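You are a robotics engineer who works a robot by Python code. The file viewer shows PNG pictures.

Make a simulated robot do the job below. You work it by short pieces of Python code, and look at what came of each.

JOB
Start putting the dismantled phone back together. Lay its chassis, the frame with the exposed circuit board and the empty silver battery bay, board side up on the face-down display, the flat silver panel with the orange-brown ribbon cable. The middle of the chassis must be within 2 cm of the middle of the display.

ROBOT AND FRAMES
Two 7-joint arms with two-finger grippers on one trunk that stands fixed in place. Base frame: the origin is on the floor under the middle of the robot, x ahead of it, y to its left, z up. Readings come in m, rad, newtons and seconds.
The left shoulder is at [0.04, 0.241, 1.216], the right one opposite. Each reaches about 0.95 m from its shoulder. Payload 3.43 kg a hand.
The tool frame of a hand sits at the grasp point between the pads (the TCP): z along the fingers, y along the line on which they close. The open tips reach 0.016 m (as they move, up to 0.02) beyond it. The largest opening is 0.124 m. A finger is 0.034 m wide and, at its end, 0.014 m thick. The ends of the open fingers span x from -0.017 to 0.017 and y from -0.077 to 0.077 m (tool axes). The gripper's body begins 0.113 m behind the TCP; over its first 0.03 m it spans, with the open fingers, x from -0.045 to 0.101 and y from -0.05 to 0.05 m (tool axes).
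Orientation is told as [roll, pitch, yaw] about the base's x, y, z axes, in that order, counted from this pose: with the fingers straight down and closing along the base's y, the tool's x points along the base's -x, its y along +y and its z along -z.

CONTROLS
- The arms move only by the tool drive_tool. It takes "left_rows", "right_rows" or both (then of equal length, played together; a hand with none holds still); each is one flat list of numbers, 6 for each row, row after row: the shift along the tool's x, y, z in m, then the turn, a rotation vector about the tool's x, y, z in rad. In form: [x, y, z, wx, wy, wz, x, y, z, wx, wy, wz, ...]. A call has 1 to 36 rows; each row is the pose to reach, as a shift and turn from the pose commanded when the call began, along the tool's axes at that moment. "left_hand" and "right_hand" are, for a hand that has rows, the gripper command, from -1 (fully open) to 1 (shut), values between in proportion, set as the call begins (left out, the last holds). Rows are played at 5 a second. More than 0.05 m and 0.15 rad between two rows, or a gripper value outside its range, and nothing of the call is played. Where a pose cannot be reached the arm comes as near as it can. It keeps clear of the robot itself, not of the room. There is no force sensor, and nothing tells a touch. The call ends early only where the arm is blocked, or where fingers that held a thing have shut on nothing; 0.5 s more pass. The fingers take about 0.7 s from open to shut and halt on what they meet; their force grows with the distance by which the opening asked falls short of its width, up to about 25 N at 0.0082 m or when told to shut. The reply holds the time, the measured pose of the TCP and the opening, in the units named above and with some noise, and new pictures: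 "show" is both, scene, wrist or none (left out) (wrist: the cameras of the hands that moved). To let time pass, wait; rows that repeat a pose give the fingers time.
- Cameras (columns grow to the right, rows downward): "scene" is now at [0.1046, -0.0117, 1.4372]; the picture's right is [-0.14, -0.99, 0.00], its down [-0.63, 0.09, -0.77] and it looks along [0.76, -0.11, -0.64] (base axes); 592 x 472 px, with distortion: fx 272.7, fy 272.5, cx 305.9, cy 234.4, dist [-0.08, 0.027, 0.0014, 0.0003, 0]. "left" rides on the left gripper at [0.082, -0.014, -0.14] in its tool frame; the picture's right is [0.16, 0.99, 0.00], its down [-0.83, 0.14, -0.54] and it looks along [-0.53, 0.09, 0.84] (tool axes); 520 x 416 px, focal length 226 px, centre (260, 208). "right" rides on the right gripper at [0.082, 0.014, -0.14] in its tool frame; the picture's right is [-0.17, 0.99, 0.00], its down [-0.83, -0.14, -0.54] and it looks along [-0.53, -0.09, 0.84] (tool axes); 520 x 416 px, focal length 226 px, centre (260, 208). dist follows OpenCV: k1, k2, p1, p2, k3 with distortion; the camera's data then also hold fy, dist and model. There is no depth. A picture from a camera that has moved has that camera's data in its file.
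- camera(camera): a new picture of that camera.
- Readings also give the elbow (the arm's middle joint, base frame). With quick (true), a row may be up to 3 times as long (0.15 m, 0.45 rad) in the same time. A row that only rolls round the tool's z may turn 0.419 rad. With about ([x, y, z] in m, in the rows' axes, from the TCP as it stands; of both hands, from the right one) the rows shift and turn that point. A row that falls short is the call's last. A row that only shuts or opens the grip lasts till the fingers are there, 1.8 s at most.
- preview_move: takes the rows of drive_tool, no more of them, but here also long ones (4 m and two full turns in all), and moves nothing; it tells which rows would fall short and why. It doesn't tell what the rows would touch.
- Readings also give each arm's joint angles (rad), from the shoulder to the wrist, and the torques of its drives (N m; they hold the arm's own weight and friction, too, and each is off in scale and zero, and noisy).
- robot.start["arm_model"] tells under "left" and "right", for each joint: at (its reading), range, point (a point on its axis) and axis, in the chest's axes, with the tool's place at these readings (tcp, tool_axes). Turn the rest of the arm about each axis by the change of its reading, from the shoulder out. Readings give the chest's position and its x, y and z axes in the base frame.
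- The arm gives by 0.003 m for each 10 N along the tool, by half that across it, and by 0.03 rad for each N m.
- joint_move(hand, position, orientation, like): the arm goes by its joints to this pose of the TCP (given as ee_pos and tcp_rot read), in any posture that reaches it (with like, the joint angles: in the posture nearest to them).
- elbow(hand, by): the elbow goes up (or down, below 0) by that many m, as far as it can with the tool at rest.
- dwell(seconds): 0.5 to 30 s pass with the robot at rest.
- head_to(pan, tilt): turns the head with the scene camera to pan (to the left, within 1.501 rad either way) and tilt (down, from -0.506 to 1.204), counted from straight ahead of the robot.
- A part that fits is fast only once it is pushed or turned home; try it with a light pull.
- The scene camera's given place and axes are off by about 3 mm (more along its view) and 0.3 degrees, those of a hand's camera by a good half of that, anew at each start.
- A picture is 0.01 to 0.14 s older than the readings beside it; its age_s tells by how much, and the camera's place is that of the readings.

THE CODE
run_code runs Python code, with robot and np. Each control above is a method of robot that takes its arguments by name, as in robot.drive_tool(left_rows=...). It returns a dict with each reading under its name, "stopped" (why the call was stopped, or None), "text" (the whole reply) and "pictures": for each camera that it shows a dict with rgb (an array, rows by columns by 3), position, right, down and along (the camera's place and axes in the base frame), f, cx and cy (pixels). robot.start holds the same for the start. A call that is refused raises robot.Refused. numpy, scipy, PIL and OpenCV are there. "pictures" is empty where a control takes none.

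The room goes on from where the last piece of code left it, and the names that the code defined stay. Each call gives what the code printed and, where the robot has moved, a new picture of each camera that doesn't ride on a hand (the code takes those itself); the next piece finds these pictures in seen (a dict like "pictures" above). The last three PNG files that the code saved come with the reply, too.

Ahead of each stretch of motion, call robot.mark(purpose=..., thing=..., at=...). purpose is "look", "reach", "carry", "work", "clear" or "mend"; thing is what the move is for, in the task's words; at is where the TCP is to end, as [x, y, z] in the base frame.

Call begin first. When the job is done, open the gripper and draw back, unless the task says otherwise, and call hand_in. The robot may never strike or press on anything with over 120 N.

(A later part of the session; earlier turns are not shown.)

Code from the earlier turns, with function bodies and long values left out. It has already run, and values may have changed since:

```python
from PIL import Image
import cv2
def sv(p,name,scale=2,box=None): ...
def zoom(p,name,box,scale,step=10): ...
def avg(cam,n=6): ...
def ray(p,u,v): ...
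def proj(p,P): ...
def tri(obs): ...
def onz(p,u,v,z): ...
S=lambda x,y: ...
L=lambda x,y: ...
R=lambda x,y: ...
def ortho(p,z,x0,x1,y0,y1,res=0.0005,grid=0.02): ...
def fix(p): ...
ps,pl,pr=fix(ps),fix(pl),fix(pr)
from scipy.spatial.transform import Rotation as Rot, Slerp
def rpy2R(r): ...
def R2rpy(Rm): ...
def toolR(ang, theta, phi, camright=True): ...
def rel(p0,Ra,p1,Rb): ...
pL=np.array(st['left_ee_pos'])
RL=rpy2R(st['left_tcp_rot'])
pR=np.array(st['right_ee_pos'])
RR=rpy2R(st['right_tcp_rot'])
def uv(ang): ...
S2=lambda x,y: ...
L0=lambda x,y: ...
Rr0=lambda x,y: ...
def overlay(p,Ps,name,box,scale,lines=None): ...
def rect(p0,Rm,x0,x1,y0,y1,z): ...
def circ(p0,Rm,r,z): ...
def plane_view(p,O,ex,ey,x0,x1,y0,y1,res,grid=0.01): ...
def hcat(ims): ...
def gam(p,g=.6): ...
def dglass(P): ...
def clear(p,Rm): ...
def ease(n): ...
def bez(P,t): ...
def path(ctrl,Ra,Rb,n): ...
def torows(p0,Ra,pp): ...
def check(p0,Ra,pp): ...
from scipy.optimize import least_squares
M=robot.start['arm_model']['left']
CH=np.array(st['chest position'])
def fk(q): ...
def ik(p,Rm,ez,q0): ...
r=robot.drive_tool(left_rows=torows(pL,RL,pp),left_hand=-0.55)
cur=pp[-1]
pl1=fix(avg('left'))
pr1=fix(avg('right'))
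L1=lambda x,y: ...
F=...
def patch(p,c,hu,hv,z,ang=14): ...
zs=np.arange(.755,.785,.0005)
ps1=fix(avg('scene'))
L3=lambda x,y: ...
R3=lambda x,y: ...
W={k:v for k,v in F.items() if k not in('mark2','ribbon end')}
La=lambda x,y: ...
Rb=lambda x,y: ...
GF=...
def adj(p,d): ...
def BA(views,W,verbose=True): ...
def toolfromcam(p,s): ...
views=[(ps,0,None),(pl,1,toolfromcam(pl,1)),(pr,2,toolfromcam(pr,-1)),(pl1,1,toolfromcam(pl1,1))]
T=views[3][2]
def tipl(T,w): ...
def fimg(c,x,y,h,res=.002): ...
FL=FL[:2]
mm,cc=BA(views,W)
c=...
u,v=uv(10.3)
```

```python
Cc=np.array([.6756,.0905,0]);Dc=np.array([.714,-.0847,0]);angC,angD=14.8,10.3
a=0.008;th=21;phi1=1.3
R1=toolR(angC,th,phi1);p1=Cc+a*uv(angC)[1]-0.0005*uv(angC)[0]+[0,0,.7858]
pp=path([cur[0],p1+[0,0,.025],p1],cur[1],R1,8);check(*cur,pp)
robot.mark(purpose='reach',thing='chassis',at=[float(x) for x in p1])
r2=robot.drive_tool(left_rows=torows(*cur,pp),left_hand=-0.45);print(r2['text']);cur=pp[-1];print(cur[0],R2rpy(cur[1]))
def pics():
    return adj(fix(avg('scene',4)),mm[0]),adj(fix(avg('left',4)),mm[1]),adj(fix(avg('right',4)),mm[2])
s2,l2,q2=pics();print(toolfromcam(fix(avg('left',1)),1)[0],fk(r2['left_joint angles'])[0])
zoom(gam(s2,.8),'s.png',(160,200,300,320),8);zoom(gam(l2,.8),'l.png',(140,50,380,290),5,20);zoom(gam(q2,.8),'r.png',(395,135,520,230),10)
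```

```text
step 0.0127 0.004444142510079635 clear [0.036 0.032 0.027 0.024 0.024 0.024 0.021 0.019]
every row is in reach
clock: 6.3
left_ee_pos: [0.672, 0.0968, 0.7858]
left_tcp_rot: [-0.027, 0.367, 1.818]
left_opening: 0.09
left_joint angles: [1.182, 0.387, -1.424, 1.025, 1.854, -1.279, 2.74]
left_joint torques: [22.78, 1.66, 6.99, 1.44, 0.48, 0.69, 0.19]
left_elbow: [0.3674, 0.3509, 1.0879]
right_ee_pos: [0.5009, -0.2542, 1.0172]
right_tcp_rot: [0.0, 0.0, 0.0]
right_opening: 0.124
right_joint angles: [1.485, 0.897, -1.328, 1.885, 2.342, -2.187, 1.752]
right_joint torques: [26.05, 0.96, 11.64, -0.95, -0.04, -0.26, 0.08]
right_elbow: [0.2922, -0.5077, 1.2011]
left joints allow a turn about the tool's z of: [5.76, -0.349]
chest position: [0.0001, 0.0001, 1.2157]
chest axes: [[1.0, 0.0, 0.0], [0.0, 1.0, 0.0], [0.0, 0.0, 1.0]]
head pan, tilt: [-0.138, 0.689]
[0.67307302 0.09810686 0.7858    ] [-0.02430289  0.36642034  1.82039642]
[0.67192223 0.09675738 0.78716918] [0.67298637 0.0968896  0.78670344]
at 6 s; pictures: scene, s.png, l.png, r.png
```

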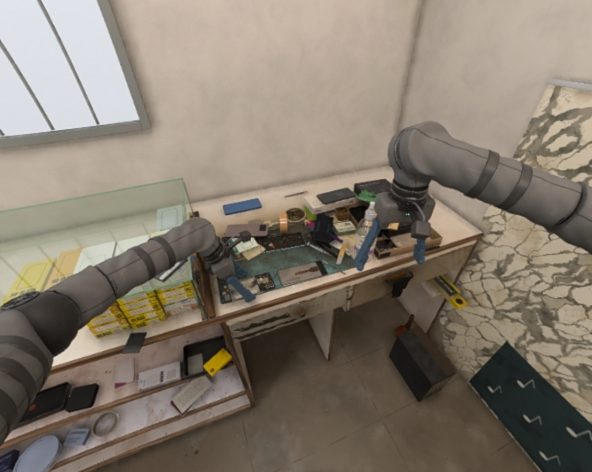

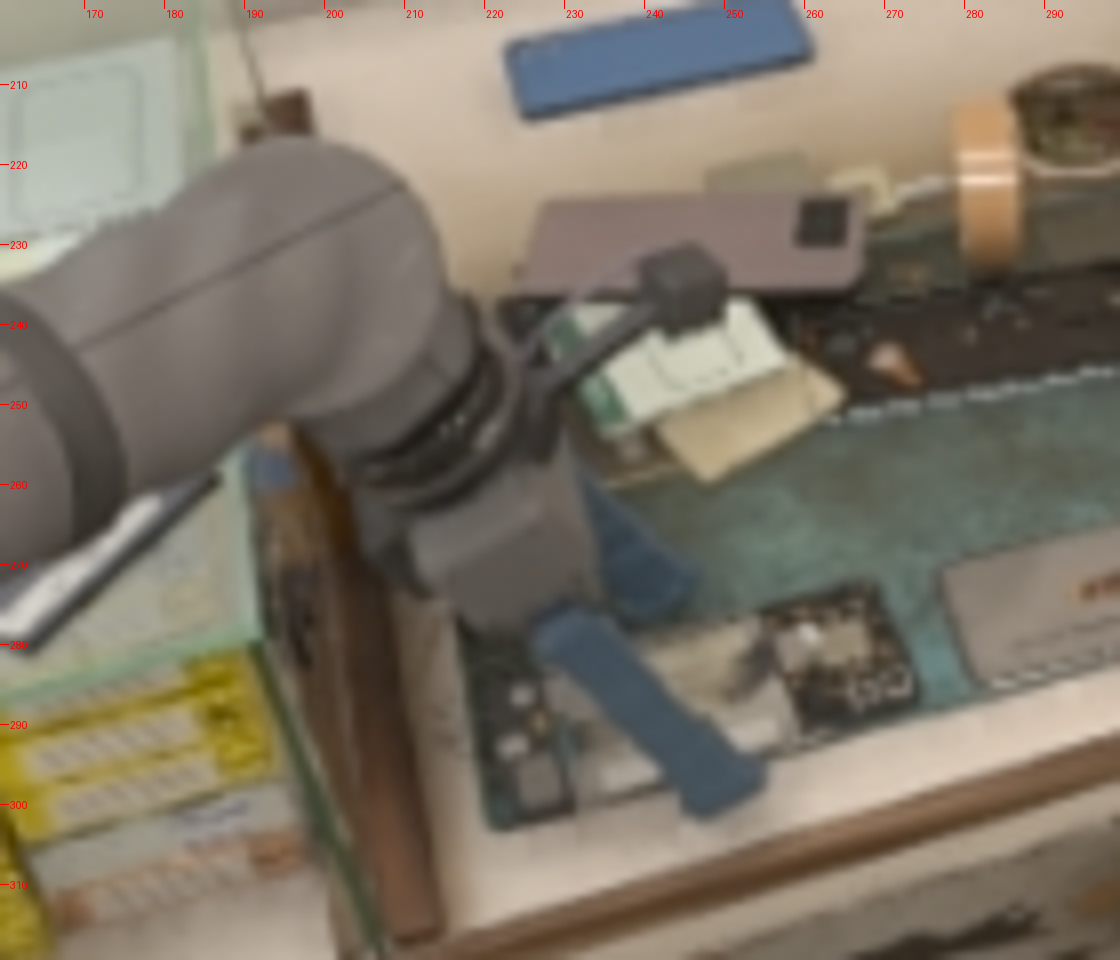

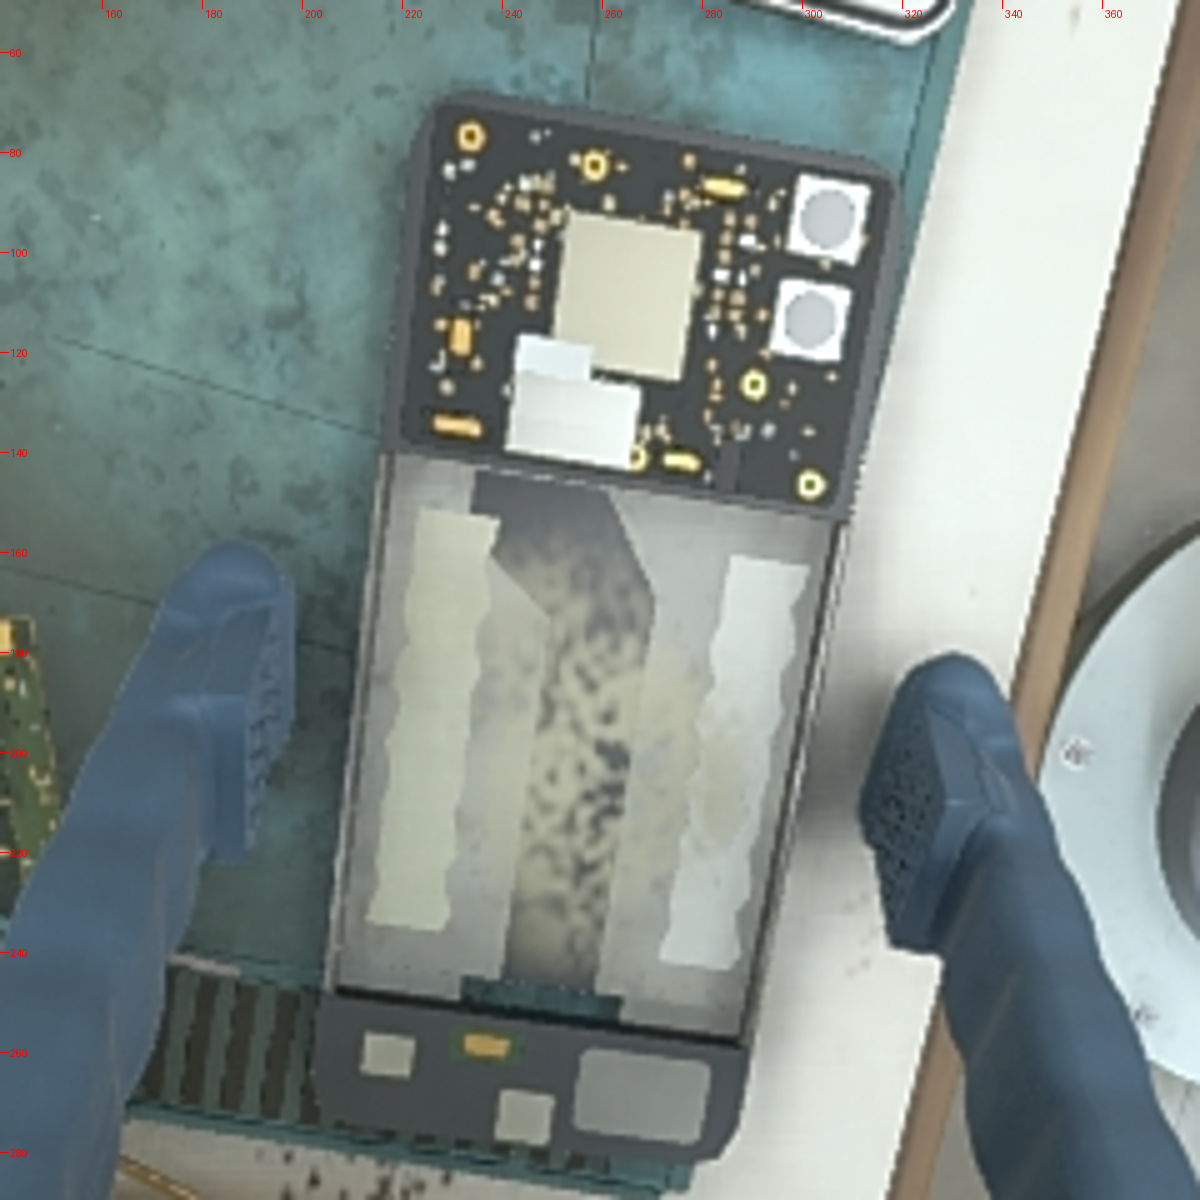

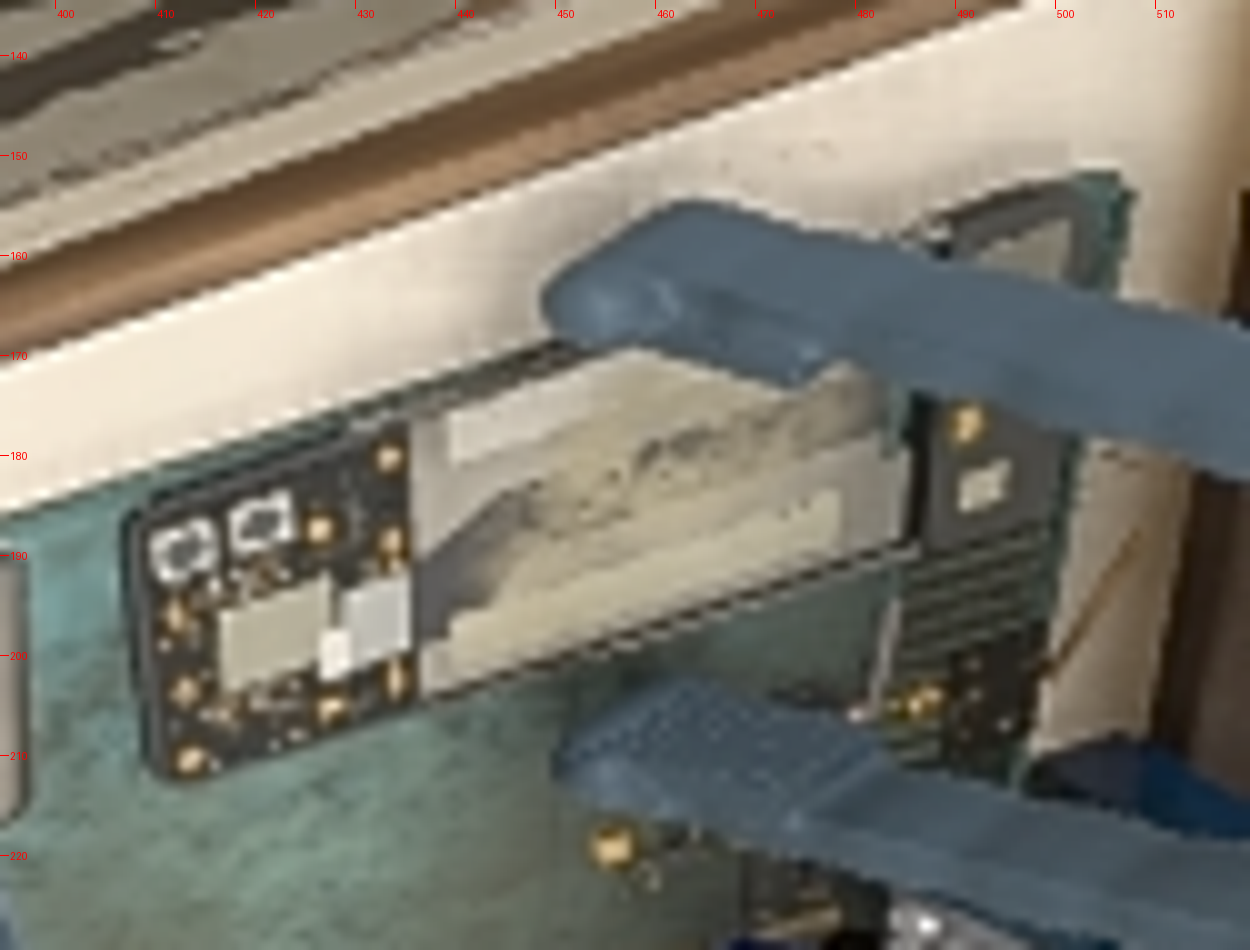

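```python
X={'gold':[0.6675,0.153,0.7715],'sq1':[0.682,0.1607,0.7717],'sq2':[0.657,0.1625,0.7712],'spk':[0.6398,0.1512,0.7718],'cam1':[0.671,0.0149,0.7709],'cam2':[0.6675,0.0283,0.7708],'screw1':[0.7225,0.0258,0.7703],'screw2':[0.6571,0.0496,0.7702],'shield':[0.6936,0.0364,0.7702]}
U={'gold':(487,1046),'sq1':(388,1054),'sq2':(525,1117),'spk':(642,1096),'cam1':(828,219),'cam2':(811,320),'screw1':(471,136),'screw2':(810,485),'shield':(626,296)}
lz=lambda x,y:(140+x/5-.5,50+y/5-.5);rz=lambda x,y:(395+x/10-.5,135+y/10-.5);sz=lambda x,y:(160+x/8-.5,200+y/8-.5)
s=least_squares(lambda d:np.r_[np.concatenate([(proj(adj(l2,d),X[k])-lz(*U[k]))/.3 for k in X]),d/[.001,.001,.001,.002,.002,.002]],np.zeros(6),x_scale=.001);print(s.x.round(4),s.fun.round(1));l2b=adj(l2,s.x)
T=(np.array(r2['left_ee_pos']),rpy2R(r2['left_tcp_rot']))
sil={-1:[(cc[2],*rz(*x)) for x in[(690,678),(650,690),(620,709),(570,740),(552,765),(575,793)]]+[(l2b,*lz(*x)) for x in[(238,540),(280,558),(190,562),(296,600),(296,700),(287,730)]]+[(cc[0],*sz(*x)) for x in[(645,622),(675,610),(698,582)]],
 1:[(cc[2],*rz(*x)) for x in[(697,198),(660,208),(630,226),(560,272),(542,302),(565,338)]]+[(l2b,*lz(*x)) for x in[(955,653),(1000,685),(912,672),(897,700),(866,775),(861,805),(867,835)]]+[(cc[0],*sz(*x)) for x in[(703,818),(682,800),(740,805),(766,775)]]}
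for sg in(-1,1):
    def f(x):
        c=T[0]+np.array([[x[0]+t*x[3],x[1],x[2]] for t in np.linspace(-1,1,61)])@T[1].T;o=[]
        for ob in sil[sg]:
            O,d=ray(*ob);o.append(np.linalg.norm(np.cross(c-O,d),axis=1).min()-x[4])
        return np.array(o)*1000
    s=least_squares(f,[0,sg*.052,.012,.011,.006],x_scale=.001);x=s.x;low=T[0]+T[1]@[x[0]-x[3],x[1],x[2]]
    print(sg,x.round(4),s.fun.round(1),'low ball',low.round(4),'bottom',round(low[2]-x[4],4),'u,v',[round(float((low-Cc)@e),4) for e in uv(angC)])
```

```text
[-0.0011 -0.0002 -0.0002 -0.     -0.0006 -0.0011] [ 0.1  0.   0.4  0.6 -1.1 -0.8  0.8  0.5  0.2 -0.2 -0.8 -0.7  0.1  0.1
 -0.2 -0.1  0.2  0.5 -1.1 -0.2 -0.2 -0.  -0.3 -0.6]
-1 [ 0.0009 -0.0538  0.0081  0.0094  0.0079] [-0.6 -1.3 -1.1 -0.7  0.5 -0.2  0.3  0.3  0.2 -0.1  0.2 -0.7  1.5  2.7
 -1. ] low ball [0.7229 0.1155 0.7765] bottom 0.7686 u,v [0.0521, 0.012]
1 [0.001  0.0516 0.0077 0.0086 0.0084] [ 0.6  0.1  0.   0.2  0.6  0.2  0.6 -0.2 -0.1 -0.5  0.2 -0.2  0.1 -1.1
  0.3  0.2 -1. ] low ball [0.6212 0.088  0.7746] bottom 0.7662 u,v [-0.0532, 0.0115]
at 6 s; pictures: none, as the robot has not moved
```

```python
p1=cur[0]+[0.0003,0,-.003]
pp=[((cur[0]+2*p1)/3,R1),(p1,R1)]
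robot.mark(purpose='reach',thing='chassis',at=[float(x) for x in p1])
r3=robot.drive_tool(left_rows=torows(*cur,pp));cur=pp[-1]
def show(r):
    print({k:r[k] for k in r if k.startswith('left') or k in('stopped','clock')});print('cmd',cur[0].round(4),R2rpy(cur[1]).round(4),'fk',fk(r['left_joint angles'])[0].round(4))
show(r3)
s3,l3,q3=pics()
def track(pa,pb,pts,win=15):
    g=lambda p:cv2.cvtColor(p['rgb'],cv2.COLOR_RGB2GRAY)
    return cv2.calcOpticalFlowPyrLK(g(pa),g(pb),np.float32(pts).reshape(-1,1,2),None,winSize=(win,win),maxLevel=2)[0].reshape(-1,2)
XX=np.array([X[k] for k in X]);u0=proj(l2b,XX);u1=track(l2,l3,u0)
s=least_squares(lambda d:np.r_[((proj(adj(l2b,d),XX)-u1)/.1).ravel(),d[3:]/.003],np.zeros(6),x_scale=.001);l3b=adj(l2b,s.x);l3b['rgb']=l3['rgb'];print('cam moved',(l3b['position']-l2b['position']).round(4),s.x[3:].round(4))
zoom(gam(l3,.8),'l.png',(140,50,380,290),5,20);zoom(gam(q3,.8),'r.png',(395,135,520,230),10)
```

```text
{'stopped': None, 'clock': 6.9, 'left_ee_pos': [0.6742, 0.0969, 0.7831], 'left_tcp_rot': [-0.027, 0.367, 1.818], 'left_opening': 0.09, 'left_joint angles': [1.178, 0.382, -1.422, 1.012, 1.852, -1.276, 2.73], 'left_joint torques': [22.99, 1.79, 7.38, 1.64, 0.45, 0.68, 0.13], 'left_elbow': [0.3639, 0.3494, 1.0849], "left joints allow a turn about the tool's z of": [5.76, -0.349]}
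cmd [0.6734 0.0981 0.7828] [-0.0243  0.3664  1.8204] fk [0.6742 0.0977 0.7837]
cam moved [ 0.0022  0.0025 -0.0025] [0.0093 0.0083 0.0031]
at 7 s; pictures: scene, l.png, r.png
```

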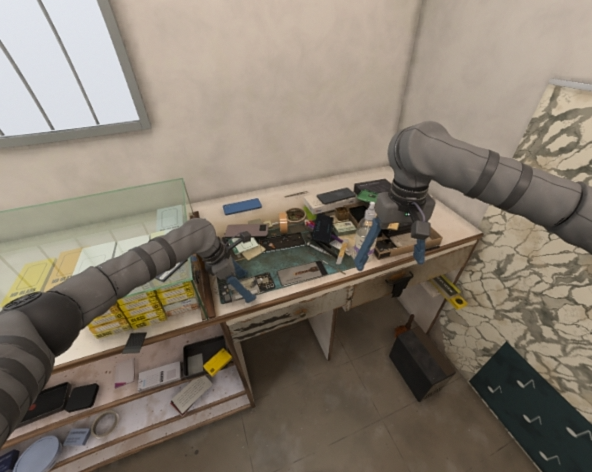

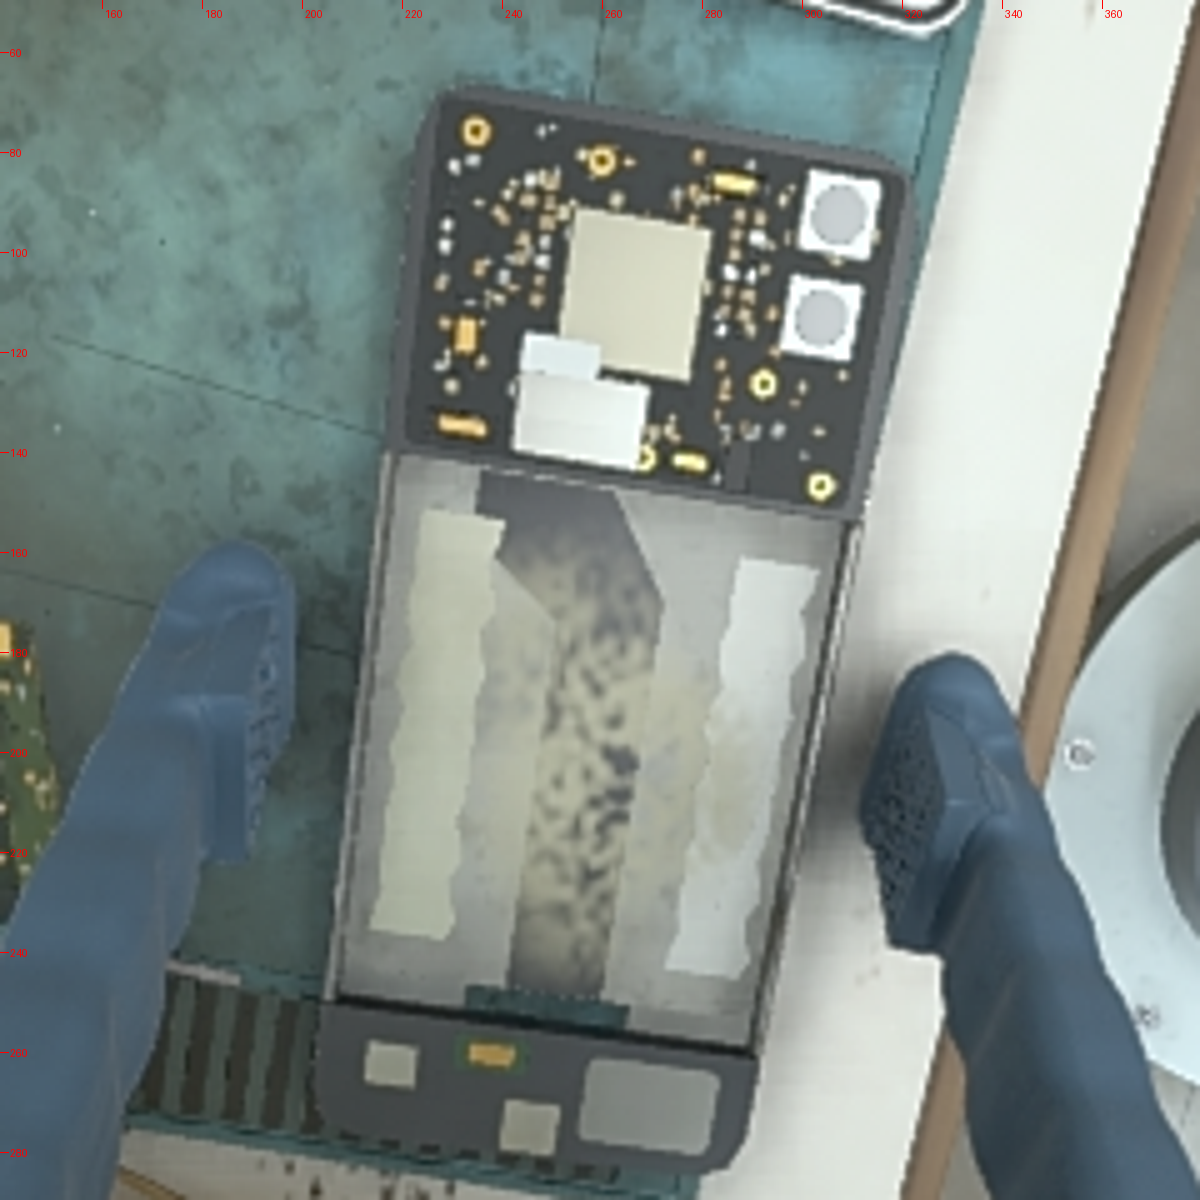

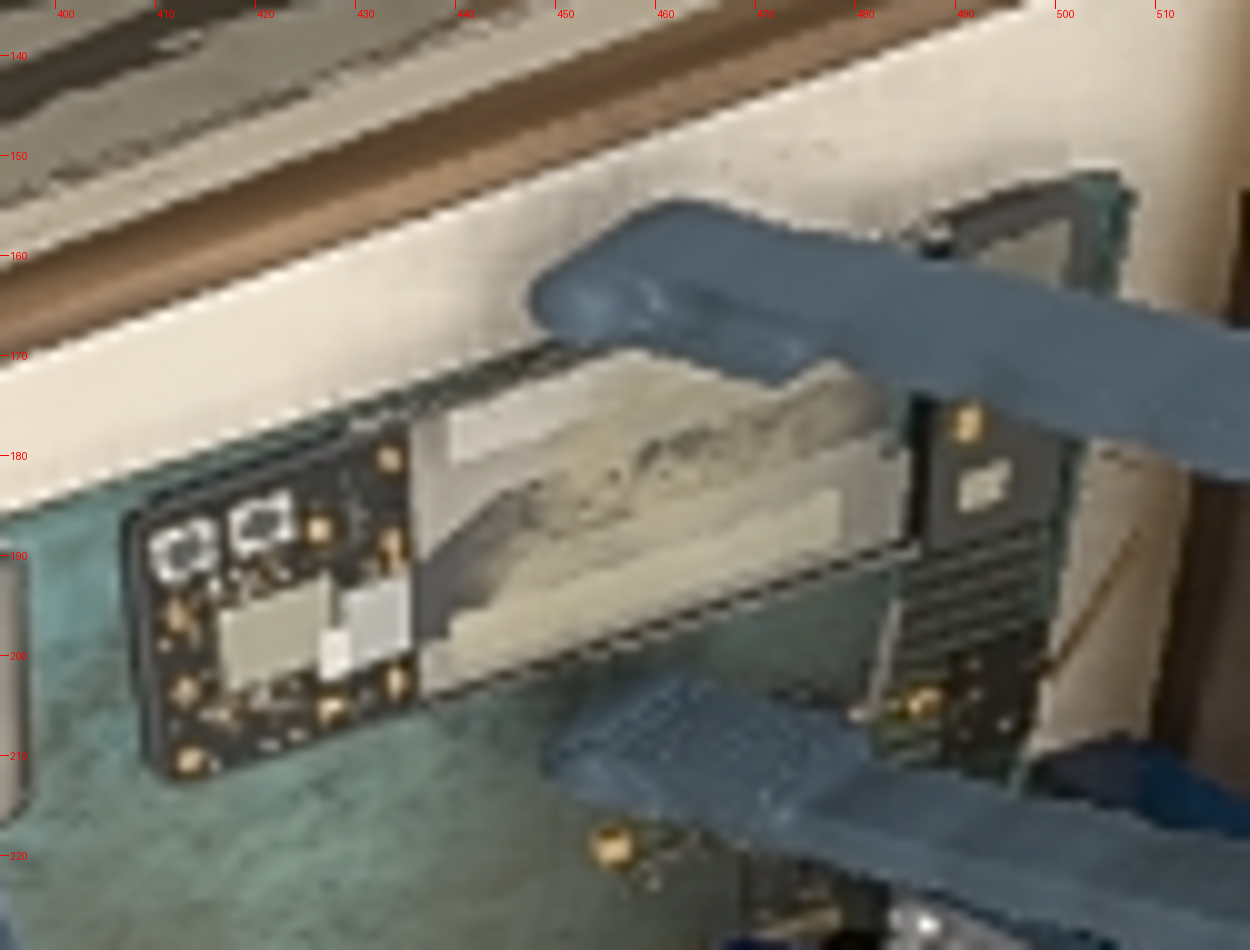

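```python
p1=cur[0]+[0,0,-.0008]
pp=[(p1,R1)]*3
robot.mark(purpose='reach',thing='chassis',at=[float(x) for x in p1])
r4=robot.drive_tool(left_rows=torows(*cur,pp),left_hand=0.03);cur=pp[-1];show(r4)
s4,l4,q4=pics()
zoom(gam(l4,.8),'l.png',(140,50,380,290),5,20);zoom(gam(q4,.8),'r.png',(395,135,520,230),10)
```

```text
{'stopped': None, 'clock': 8.2, 'left_ee_pos': [0.6734, 0.0971, 0.7843], 'left_tcp_rot': [-0.033, 0.365, 1.815], 'left_opening': 0.0728, 'left_joint angles': [1.178, 0.386, -1.422, 1.019, 1.847, -1.272, 2.735], 'left_joint torques': [20.69, 0.86, 5.26, 1.62, 0.64, 0.45, 0.23], 'left_elbow': [0.3672, 0.3502, 1.0831], "left joints allow a turn about the tool's z of": [5.76, -0.349]}
cmd [0.6734 0.0981 0.782 ] [-0.0243  0.3664  1.8204] fk [0.6744 0.0983 0.7844]
at 8 s; pictures: scene, l.png, r.png
```

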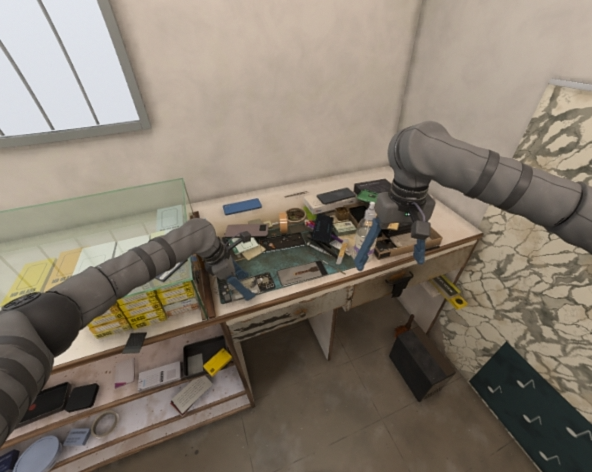

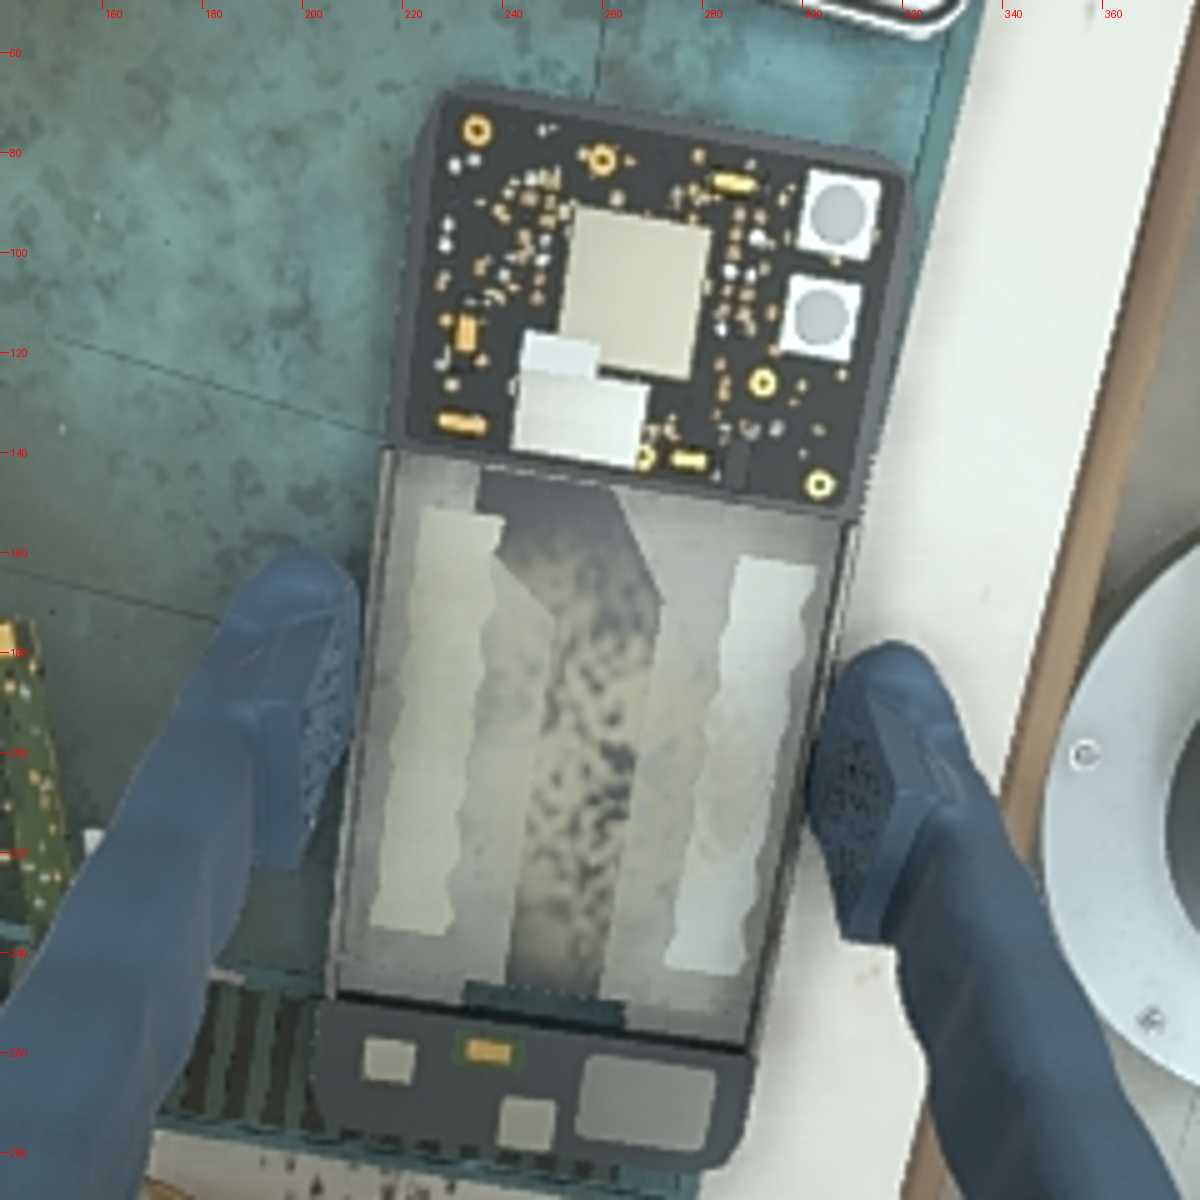

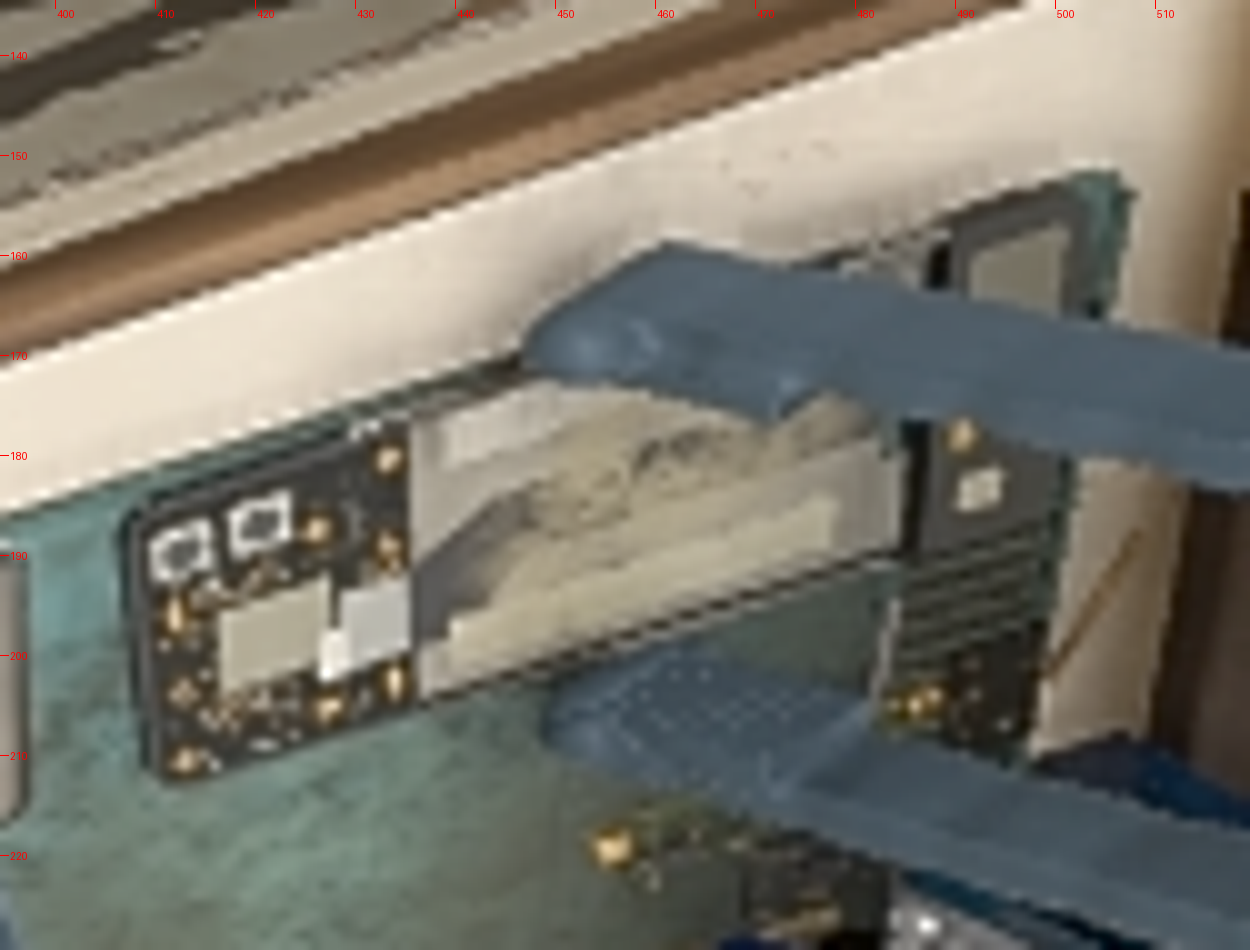

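```python
phi2=5.5
R2=toolR(angD,th,phi2)
# chassis underside middle in the tool frame
Tg=(np.array([.6734,.0977,.7838]),R1);cb=Tg[1].T@(Cc+[0,0,.7645]-Tg[0])
p2=Dc+[0,0,.7705]-R2@cb;print(p2)
pl_=p1+[0.001,-.008,.028]
pp=path([cur[0],cur[0]+[0,0,.018],pl_],R1,R1,5);check(*cur,pp)
robot.mark(purpose='carry',thing='chassis',at=[float(x) for x in p2])
r5=robot.drive_tool(left_rows=torows(*cur,pp));cur=pp[-1];show(r5)
s5,l5,q5=pics()
u4=track(l3,l4,u1);u5=track(l4,l5,u4);print((u5-u4).round(1))
zoom(gam(l5,.8),'l.png',(140,0,380,290),4,20);zoom(gam(q5,.8),'r.png',(395,135,520,230),10)
```

```text
[ 0.71098173 -0.07760218  0.78972709]
step 0.0081 4.183525317888017e-17 clear [0.02  0.026 0.028 0.031 0.032]
every row is in reach
{'stopped': None, 'clock': 9.7, 'left_ee_pos': [0.6753, 0.0888, 0.8113], 'left_tcp_rot': [-0.028, 0.367, 1.818], 'left_opening': 0.0723, 'left_joint angles': [1.216, 0.389, -1.421, 1.058, 1.869, -1.319, 2.793], 'left_joint torques': [24.17, 2.02, 6.93, 1.57, 0.44, 0.64, 0.23], 'left_elbow': [0.3675, 0.353, 1.1005], "left joints allow a turn about the tool's z of": [5.76, -0.175]}
cmd [0.6744 0.0901 0.81  ] [-0.0243  0.3664  1.8204] fk [0.6747 0.0892 0.8111]
[[ -0.4  -4.6]
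 [  2.1  -4.9]
 [ -1.3  -6.6]
 [-12.2  -6.2]
 [-14.9   0.9]
 [-10.7  16.2]
 [ -0.7  21.7]
 [-10.2  10.6]
 [  0.    0. ]]
at 10 s; pictures: scene, l.png, r.png
```

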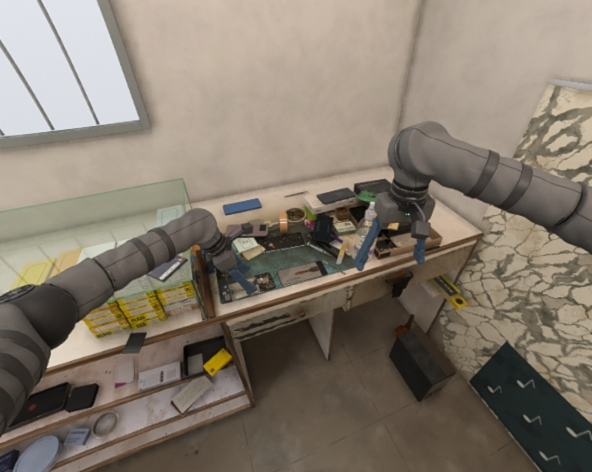

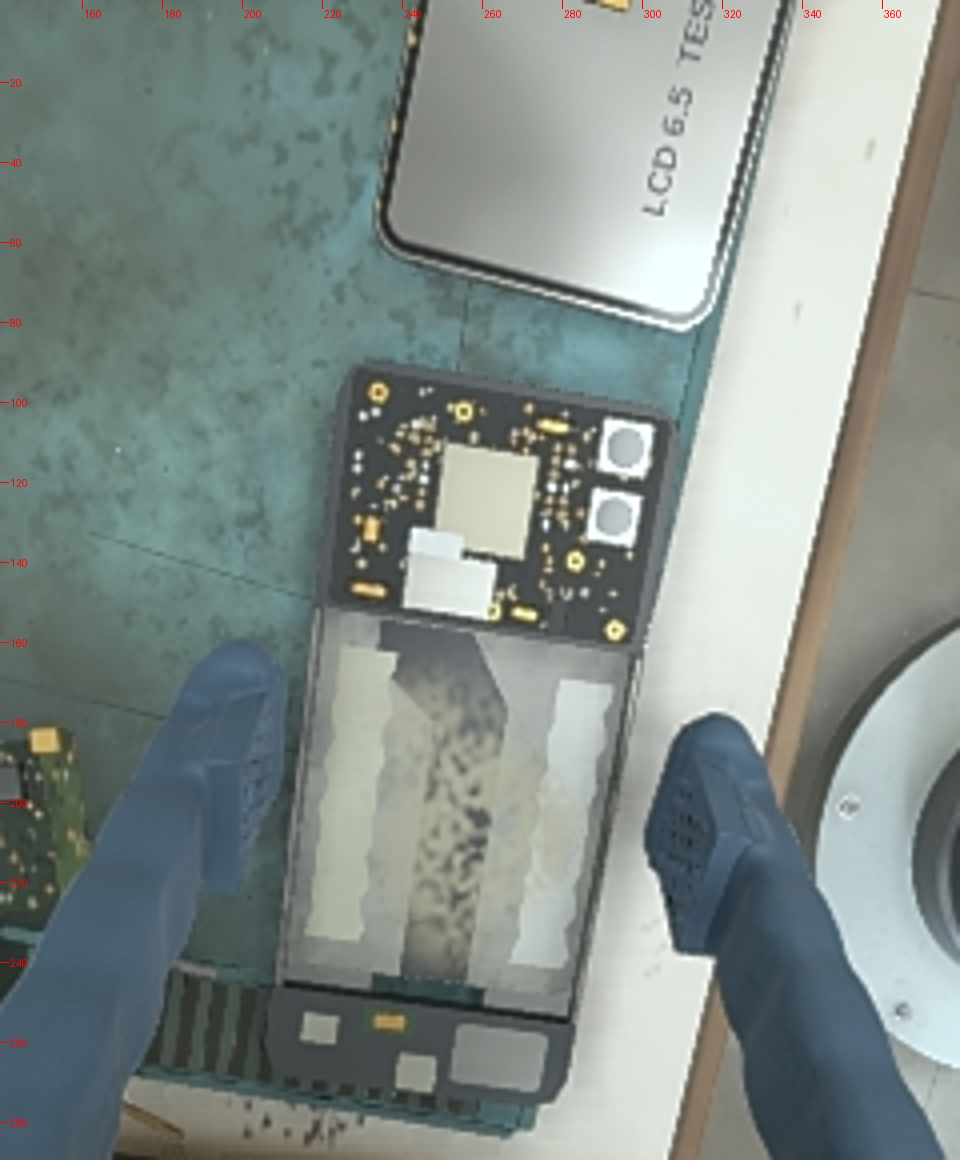

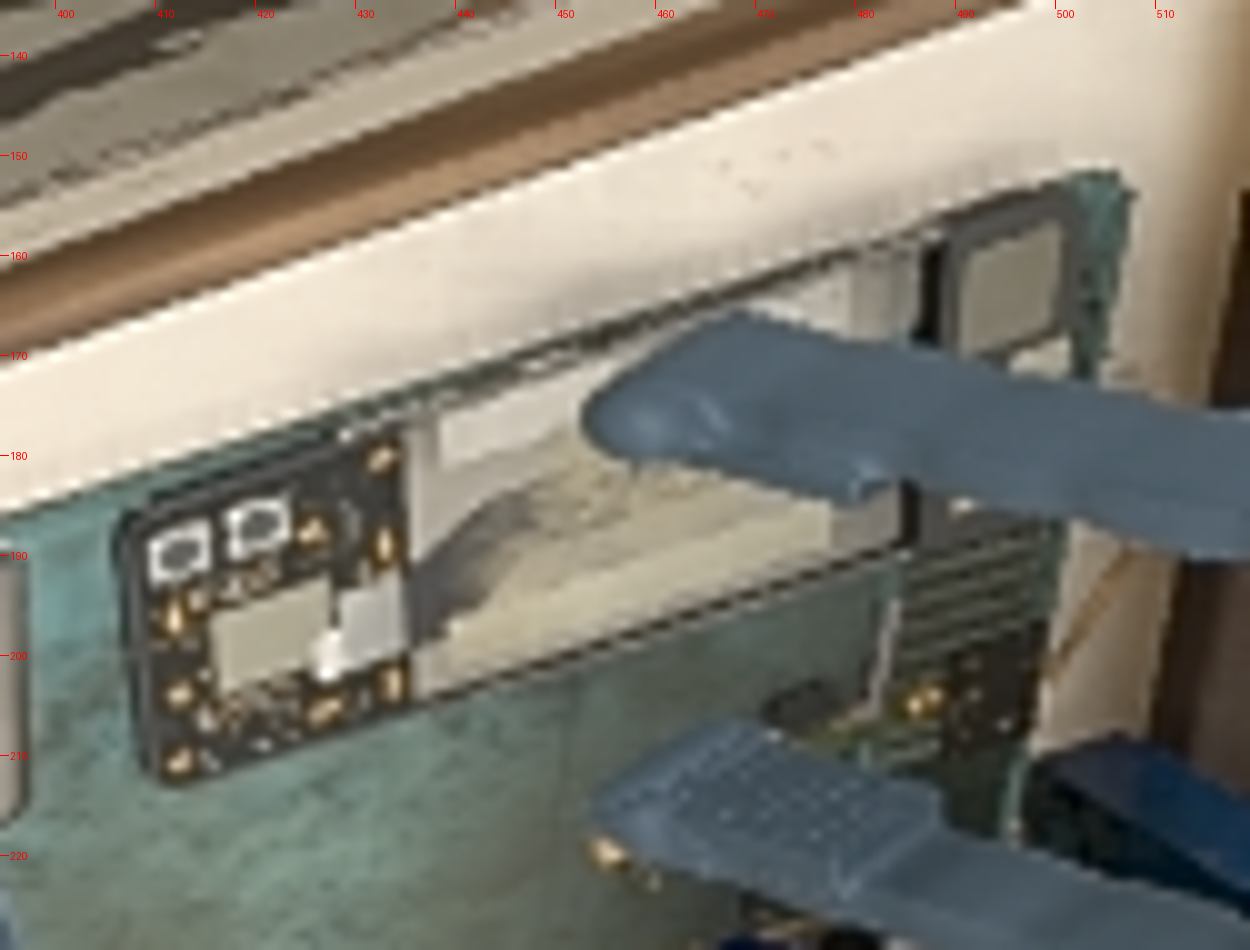

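```python
import time
time.sleep(1.0)
s6,l6,q6=pics()
def jac(q,P):
    Rm=np.eye(3);t=np.zeros(3);J=[]
    for i in range(7):
        ax=np.array(M['axis'][i]);ax/=np.linalg.norm(ax);pt=np.array(M['point'][i])
        A=Rm@ax;O=Rm@pt+t+CH;J.append(np.r_[np.cross(A,P-O),A])
        Ri=Rot.from_rotvec(ax*(q[i]-M['at'][i])).as_matrix();t=t+Rm@(pt-Ri@pt);Rm=Rm@Ri
    return np.array(J)
J=jac(r4['left_joint angles'],np.array([.6725,.102,.765]))
dt=np.array(r4['left_joint torques'])-(np.array(r3['left_joint torques'])+r2['left_joint torques'])/2
w=1/np.array([.4,.4,.25,.2,.04,.04,.04]);Wr=np.linalg.lstsq(J*w[:,None],-dt*w,rcond=None)[0];u,v=uv(angC)
print('F u,v,z',Wr[:3]@u,Wr[:3]@v,Wr[2],'M',Wr[3:]@u,Wr[3:]@v,Wr[5])
ims=[]
for p in (l4,l6):
    for b in ((180,150,230,230),(285,165,335,245)):
        im=Image.fromarray(gam(p,.6)['rgb']).crop(b);ims.append(im.resize((400,640),Image.BICUBIC))
hcat(ims).save('l.png')
hcat([Image.fromarray(gam(p,.6)['rgb']).crop((440,150,495,230)).resize((495,720),Image.BICUBIC) for p in(q3,q4,q6)]).save('r.png')
hcat([Image.fromarray(gam(p,.6)['rgb']).crop((215,250,280,310)).resize((520,480),Image.BICUBIC) for p in(s3,s4,s6)]).save('s.png')
print(r4['text'][:300]);print(r5['text'])
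```

```text
F u,v,z 0.5290031240535009 1.4876491897990918 3.8920194334119502 M -0.2281411978037821 -0.2299173587491399 0.011820637159377078
clock: 8.2
left_ee_pos: [0.6734, 0.0971, 0.7843]
left_tcp_rot: [-0.033, 0.365, 1.815]
left_opening: 0.0728
left_joint angles: [1.178, 0.386, -1.422, 1.019, 1.847, -1.272, 2.735]
left_joint torques: [20.69, 0.86, 5.26, 1.62, 0.64, 0.45, 0.23]
left_elbow: [0.3672, 0.3502, 1.0831]
right_ee_pos: [0.5008
clock: 9.7
left_ee_pos: [0.6753, 0.0888, 0.8113]
left_tcp_rot: [-0.028, 0.367, 1.818]
left_opening: 0.0723
left_joint angles: [1.216, 0.389, -1.421, 1.058, 1.869, -1.319, 2.793]
left_joint torques: [24.17, 2.02, 6.93, 1.57, 0.44, 0.64, 0.23]
left_elbow: [0.3675, 0.353, 1.1005]
right_ee_pos: [0.5009, -0.2542, 1.0172]
right_tcp_rot: [0.0, 0.0, 0.0]
right_opening: 0.124
right_joint angles: [1.485, 0.897, -1.328, 1.885, 2.342, -2.187, 1.751]
right_joint torques: [26.41, 0.73, 11.51, -0.92, -0.06, -0.24, 0.1]
right_elbow: [0.2939, -0.5098, 1.2014]
left joints allow a turn about the tool's z of: [5.76, -0.175]
chest position: [0.0001, 0.0001, 1.2157]
chest axes: [[1.0, 0.0, 0.0], [0.0, 1.0, 0.0], [0.0, 0.0, 1.0]]
head pan, tilt: [-0.138, 0.689]
at 10 s; pictures: l.png, r.png, s.png
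```

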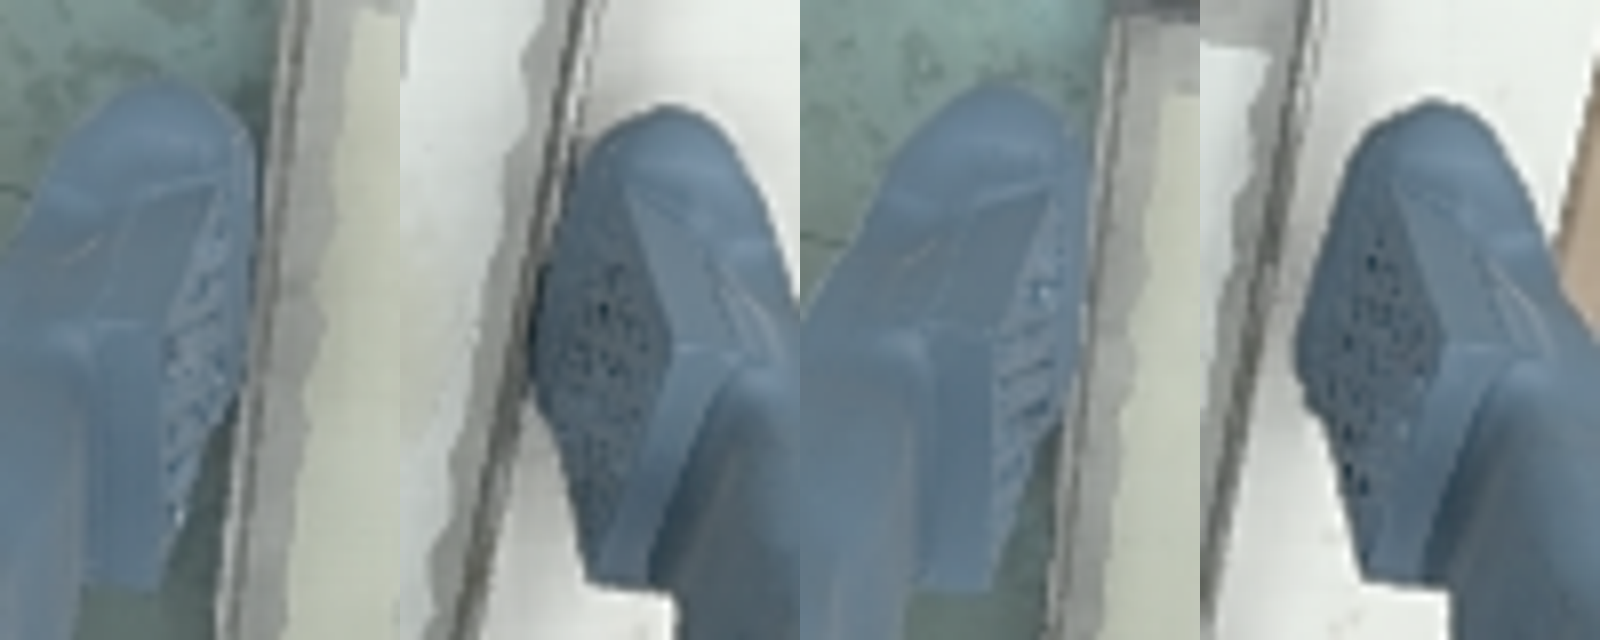

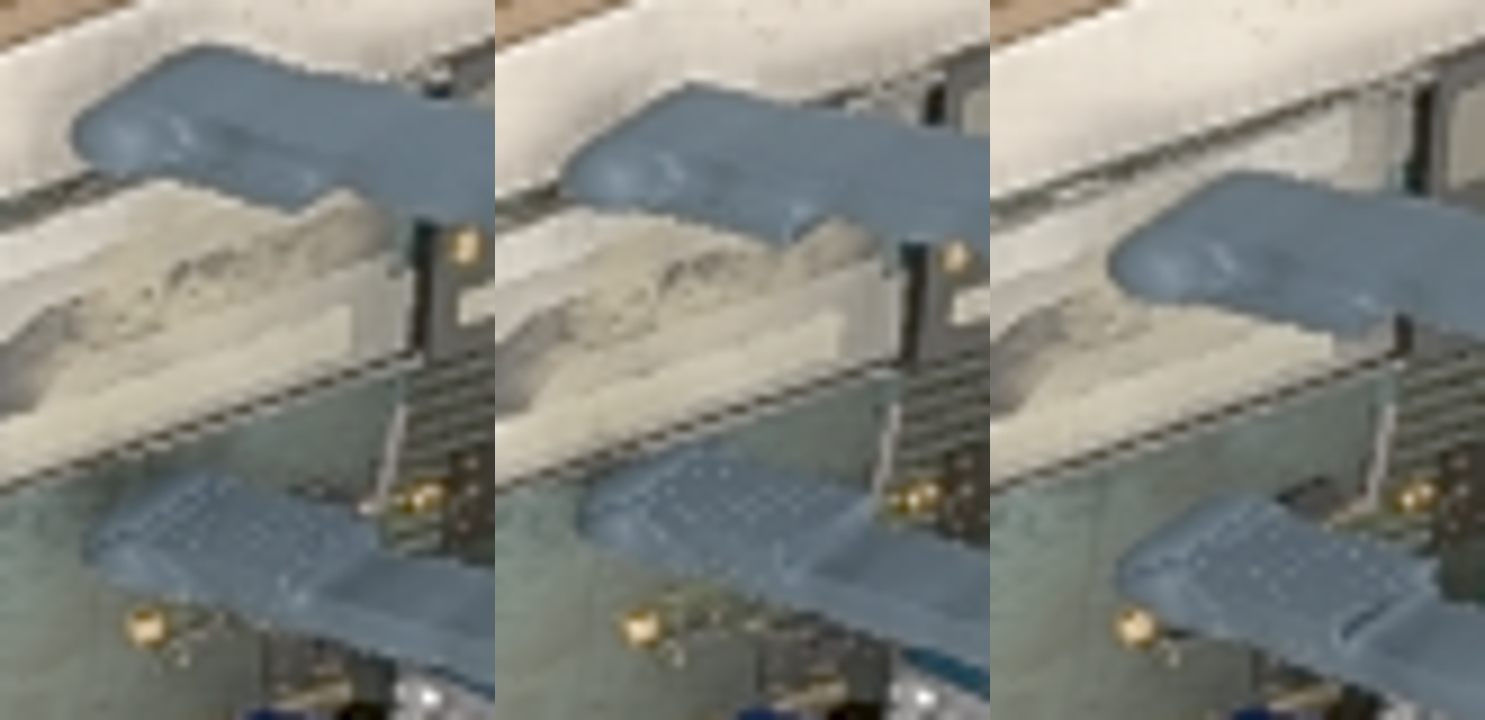

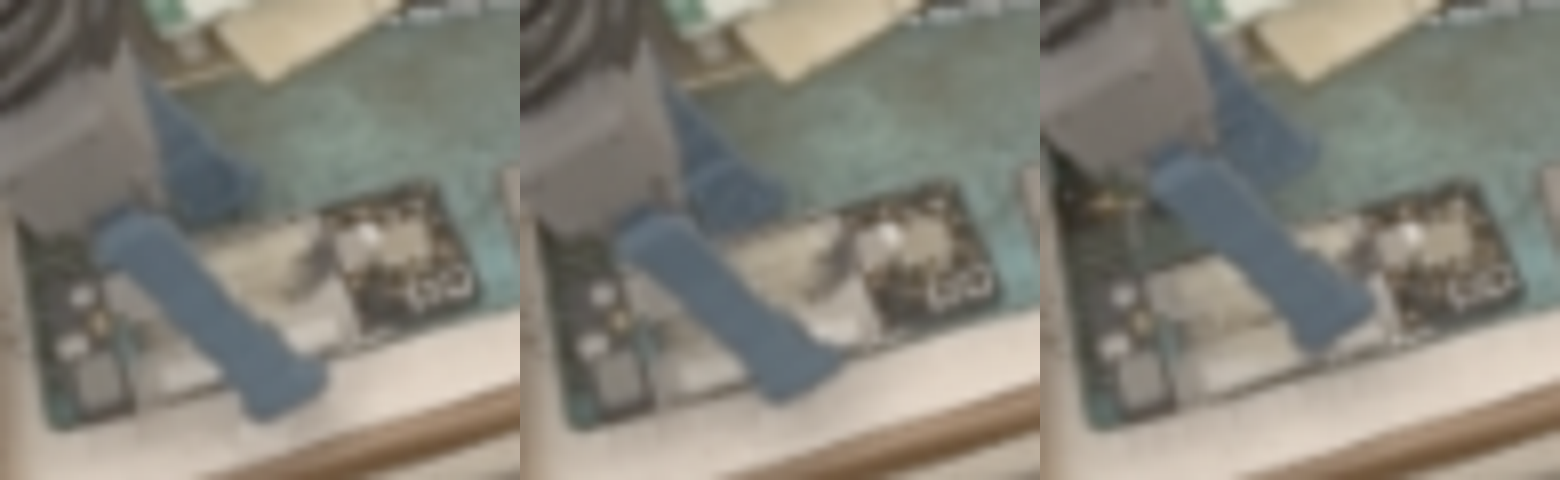

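```python
U5={'gold':(389,1022),'sq1':(319,1028),'sq2':(415,1073),'spk':(499,1060),'cam1':(626,447),'cam2':(613,517),'screw1':(378,392),'screw2':(615,629),'shield':(484,500)}
A_=[];B_=[]
for k in U5:
    P=onz(l5,140+U5[k][0]/4-.5,U5[k][1]/4-.5,X[k][2]);A_.append(X[k][:2]);B_.append(P[:2]);print(k,(P-X[k]).round(4))
# a fixed mark on the mat as reference
print(onz(l2b,*lz(96,216),.7645),onz(l5,140+119/4-.5,450/4-.5,.7645),onz(l5,140+797/4-.5,310/4-.5,.7618))
def rigid(A_,B_):
    A_=np.array(A_);B_=np.array(B_);a=(A_-A_.mean(0))@[1,1j];b=(B_-B_.mean(0))@[1,1j];t=np.angle((b*a.conj()).sum())
    c=((Cc[:2]-A_.mean(0))@[1,1j])*np.exp(1j*t);return B_.mean(0)+[c.real,c.imag],angC+np.degrees(t)
print(rigid(A_,B_))
u,v=uv(14.8);plane_view(gam(l5,.8),np.array([.676,.089,.767]),-v,-u,-.1,.1,-.06,.06,.00016).save('l.png')
```

```text
gold [ 0.0003 -0.0004  0.    ]
sq1 [ 0.0005 -0.0004  0.    ]
sq2 [0.0001 0.     0.    ]
spk [0.0001 0.0002 0.    ]
cam1 [-0.0002 -0.0006  0.    ]
cam2 [-0.0001 -0.0002  0.    ]
screw1 [-0.0001 -0.0005  0.    ]
screw2 [-0.0001 -0.0007  0.    ]
shield [ 0.0003 -0.0005  0.    ]
[0.77   0.0568 0.7645] [0.7694 0.0571 0.7645] [ 0.6481 -0.0277  0.7618]
(array([0.67569896, 0.09014851]), np.float64(14.638105167278281))
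at 10 s; pictures: l.png
```

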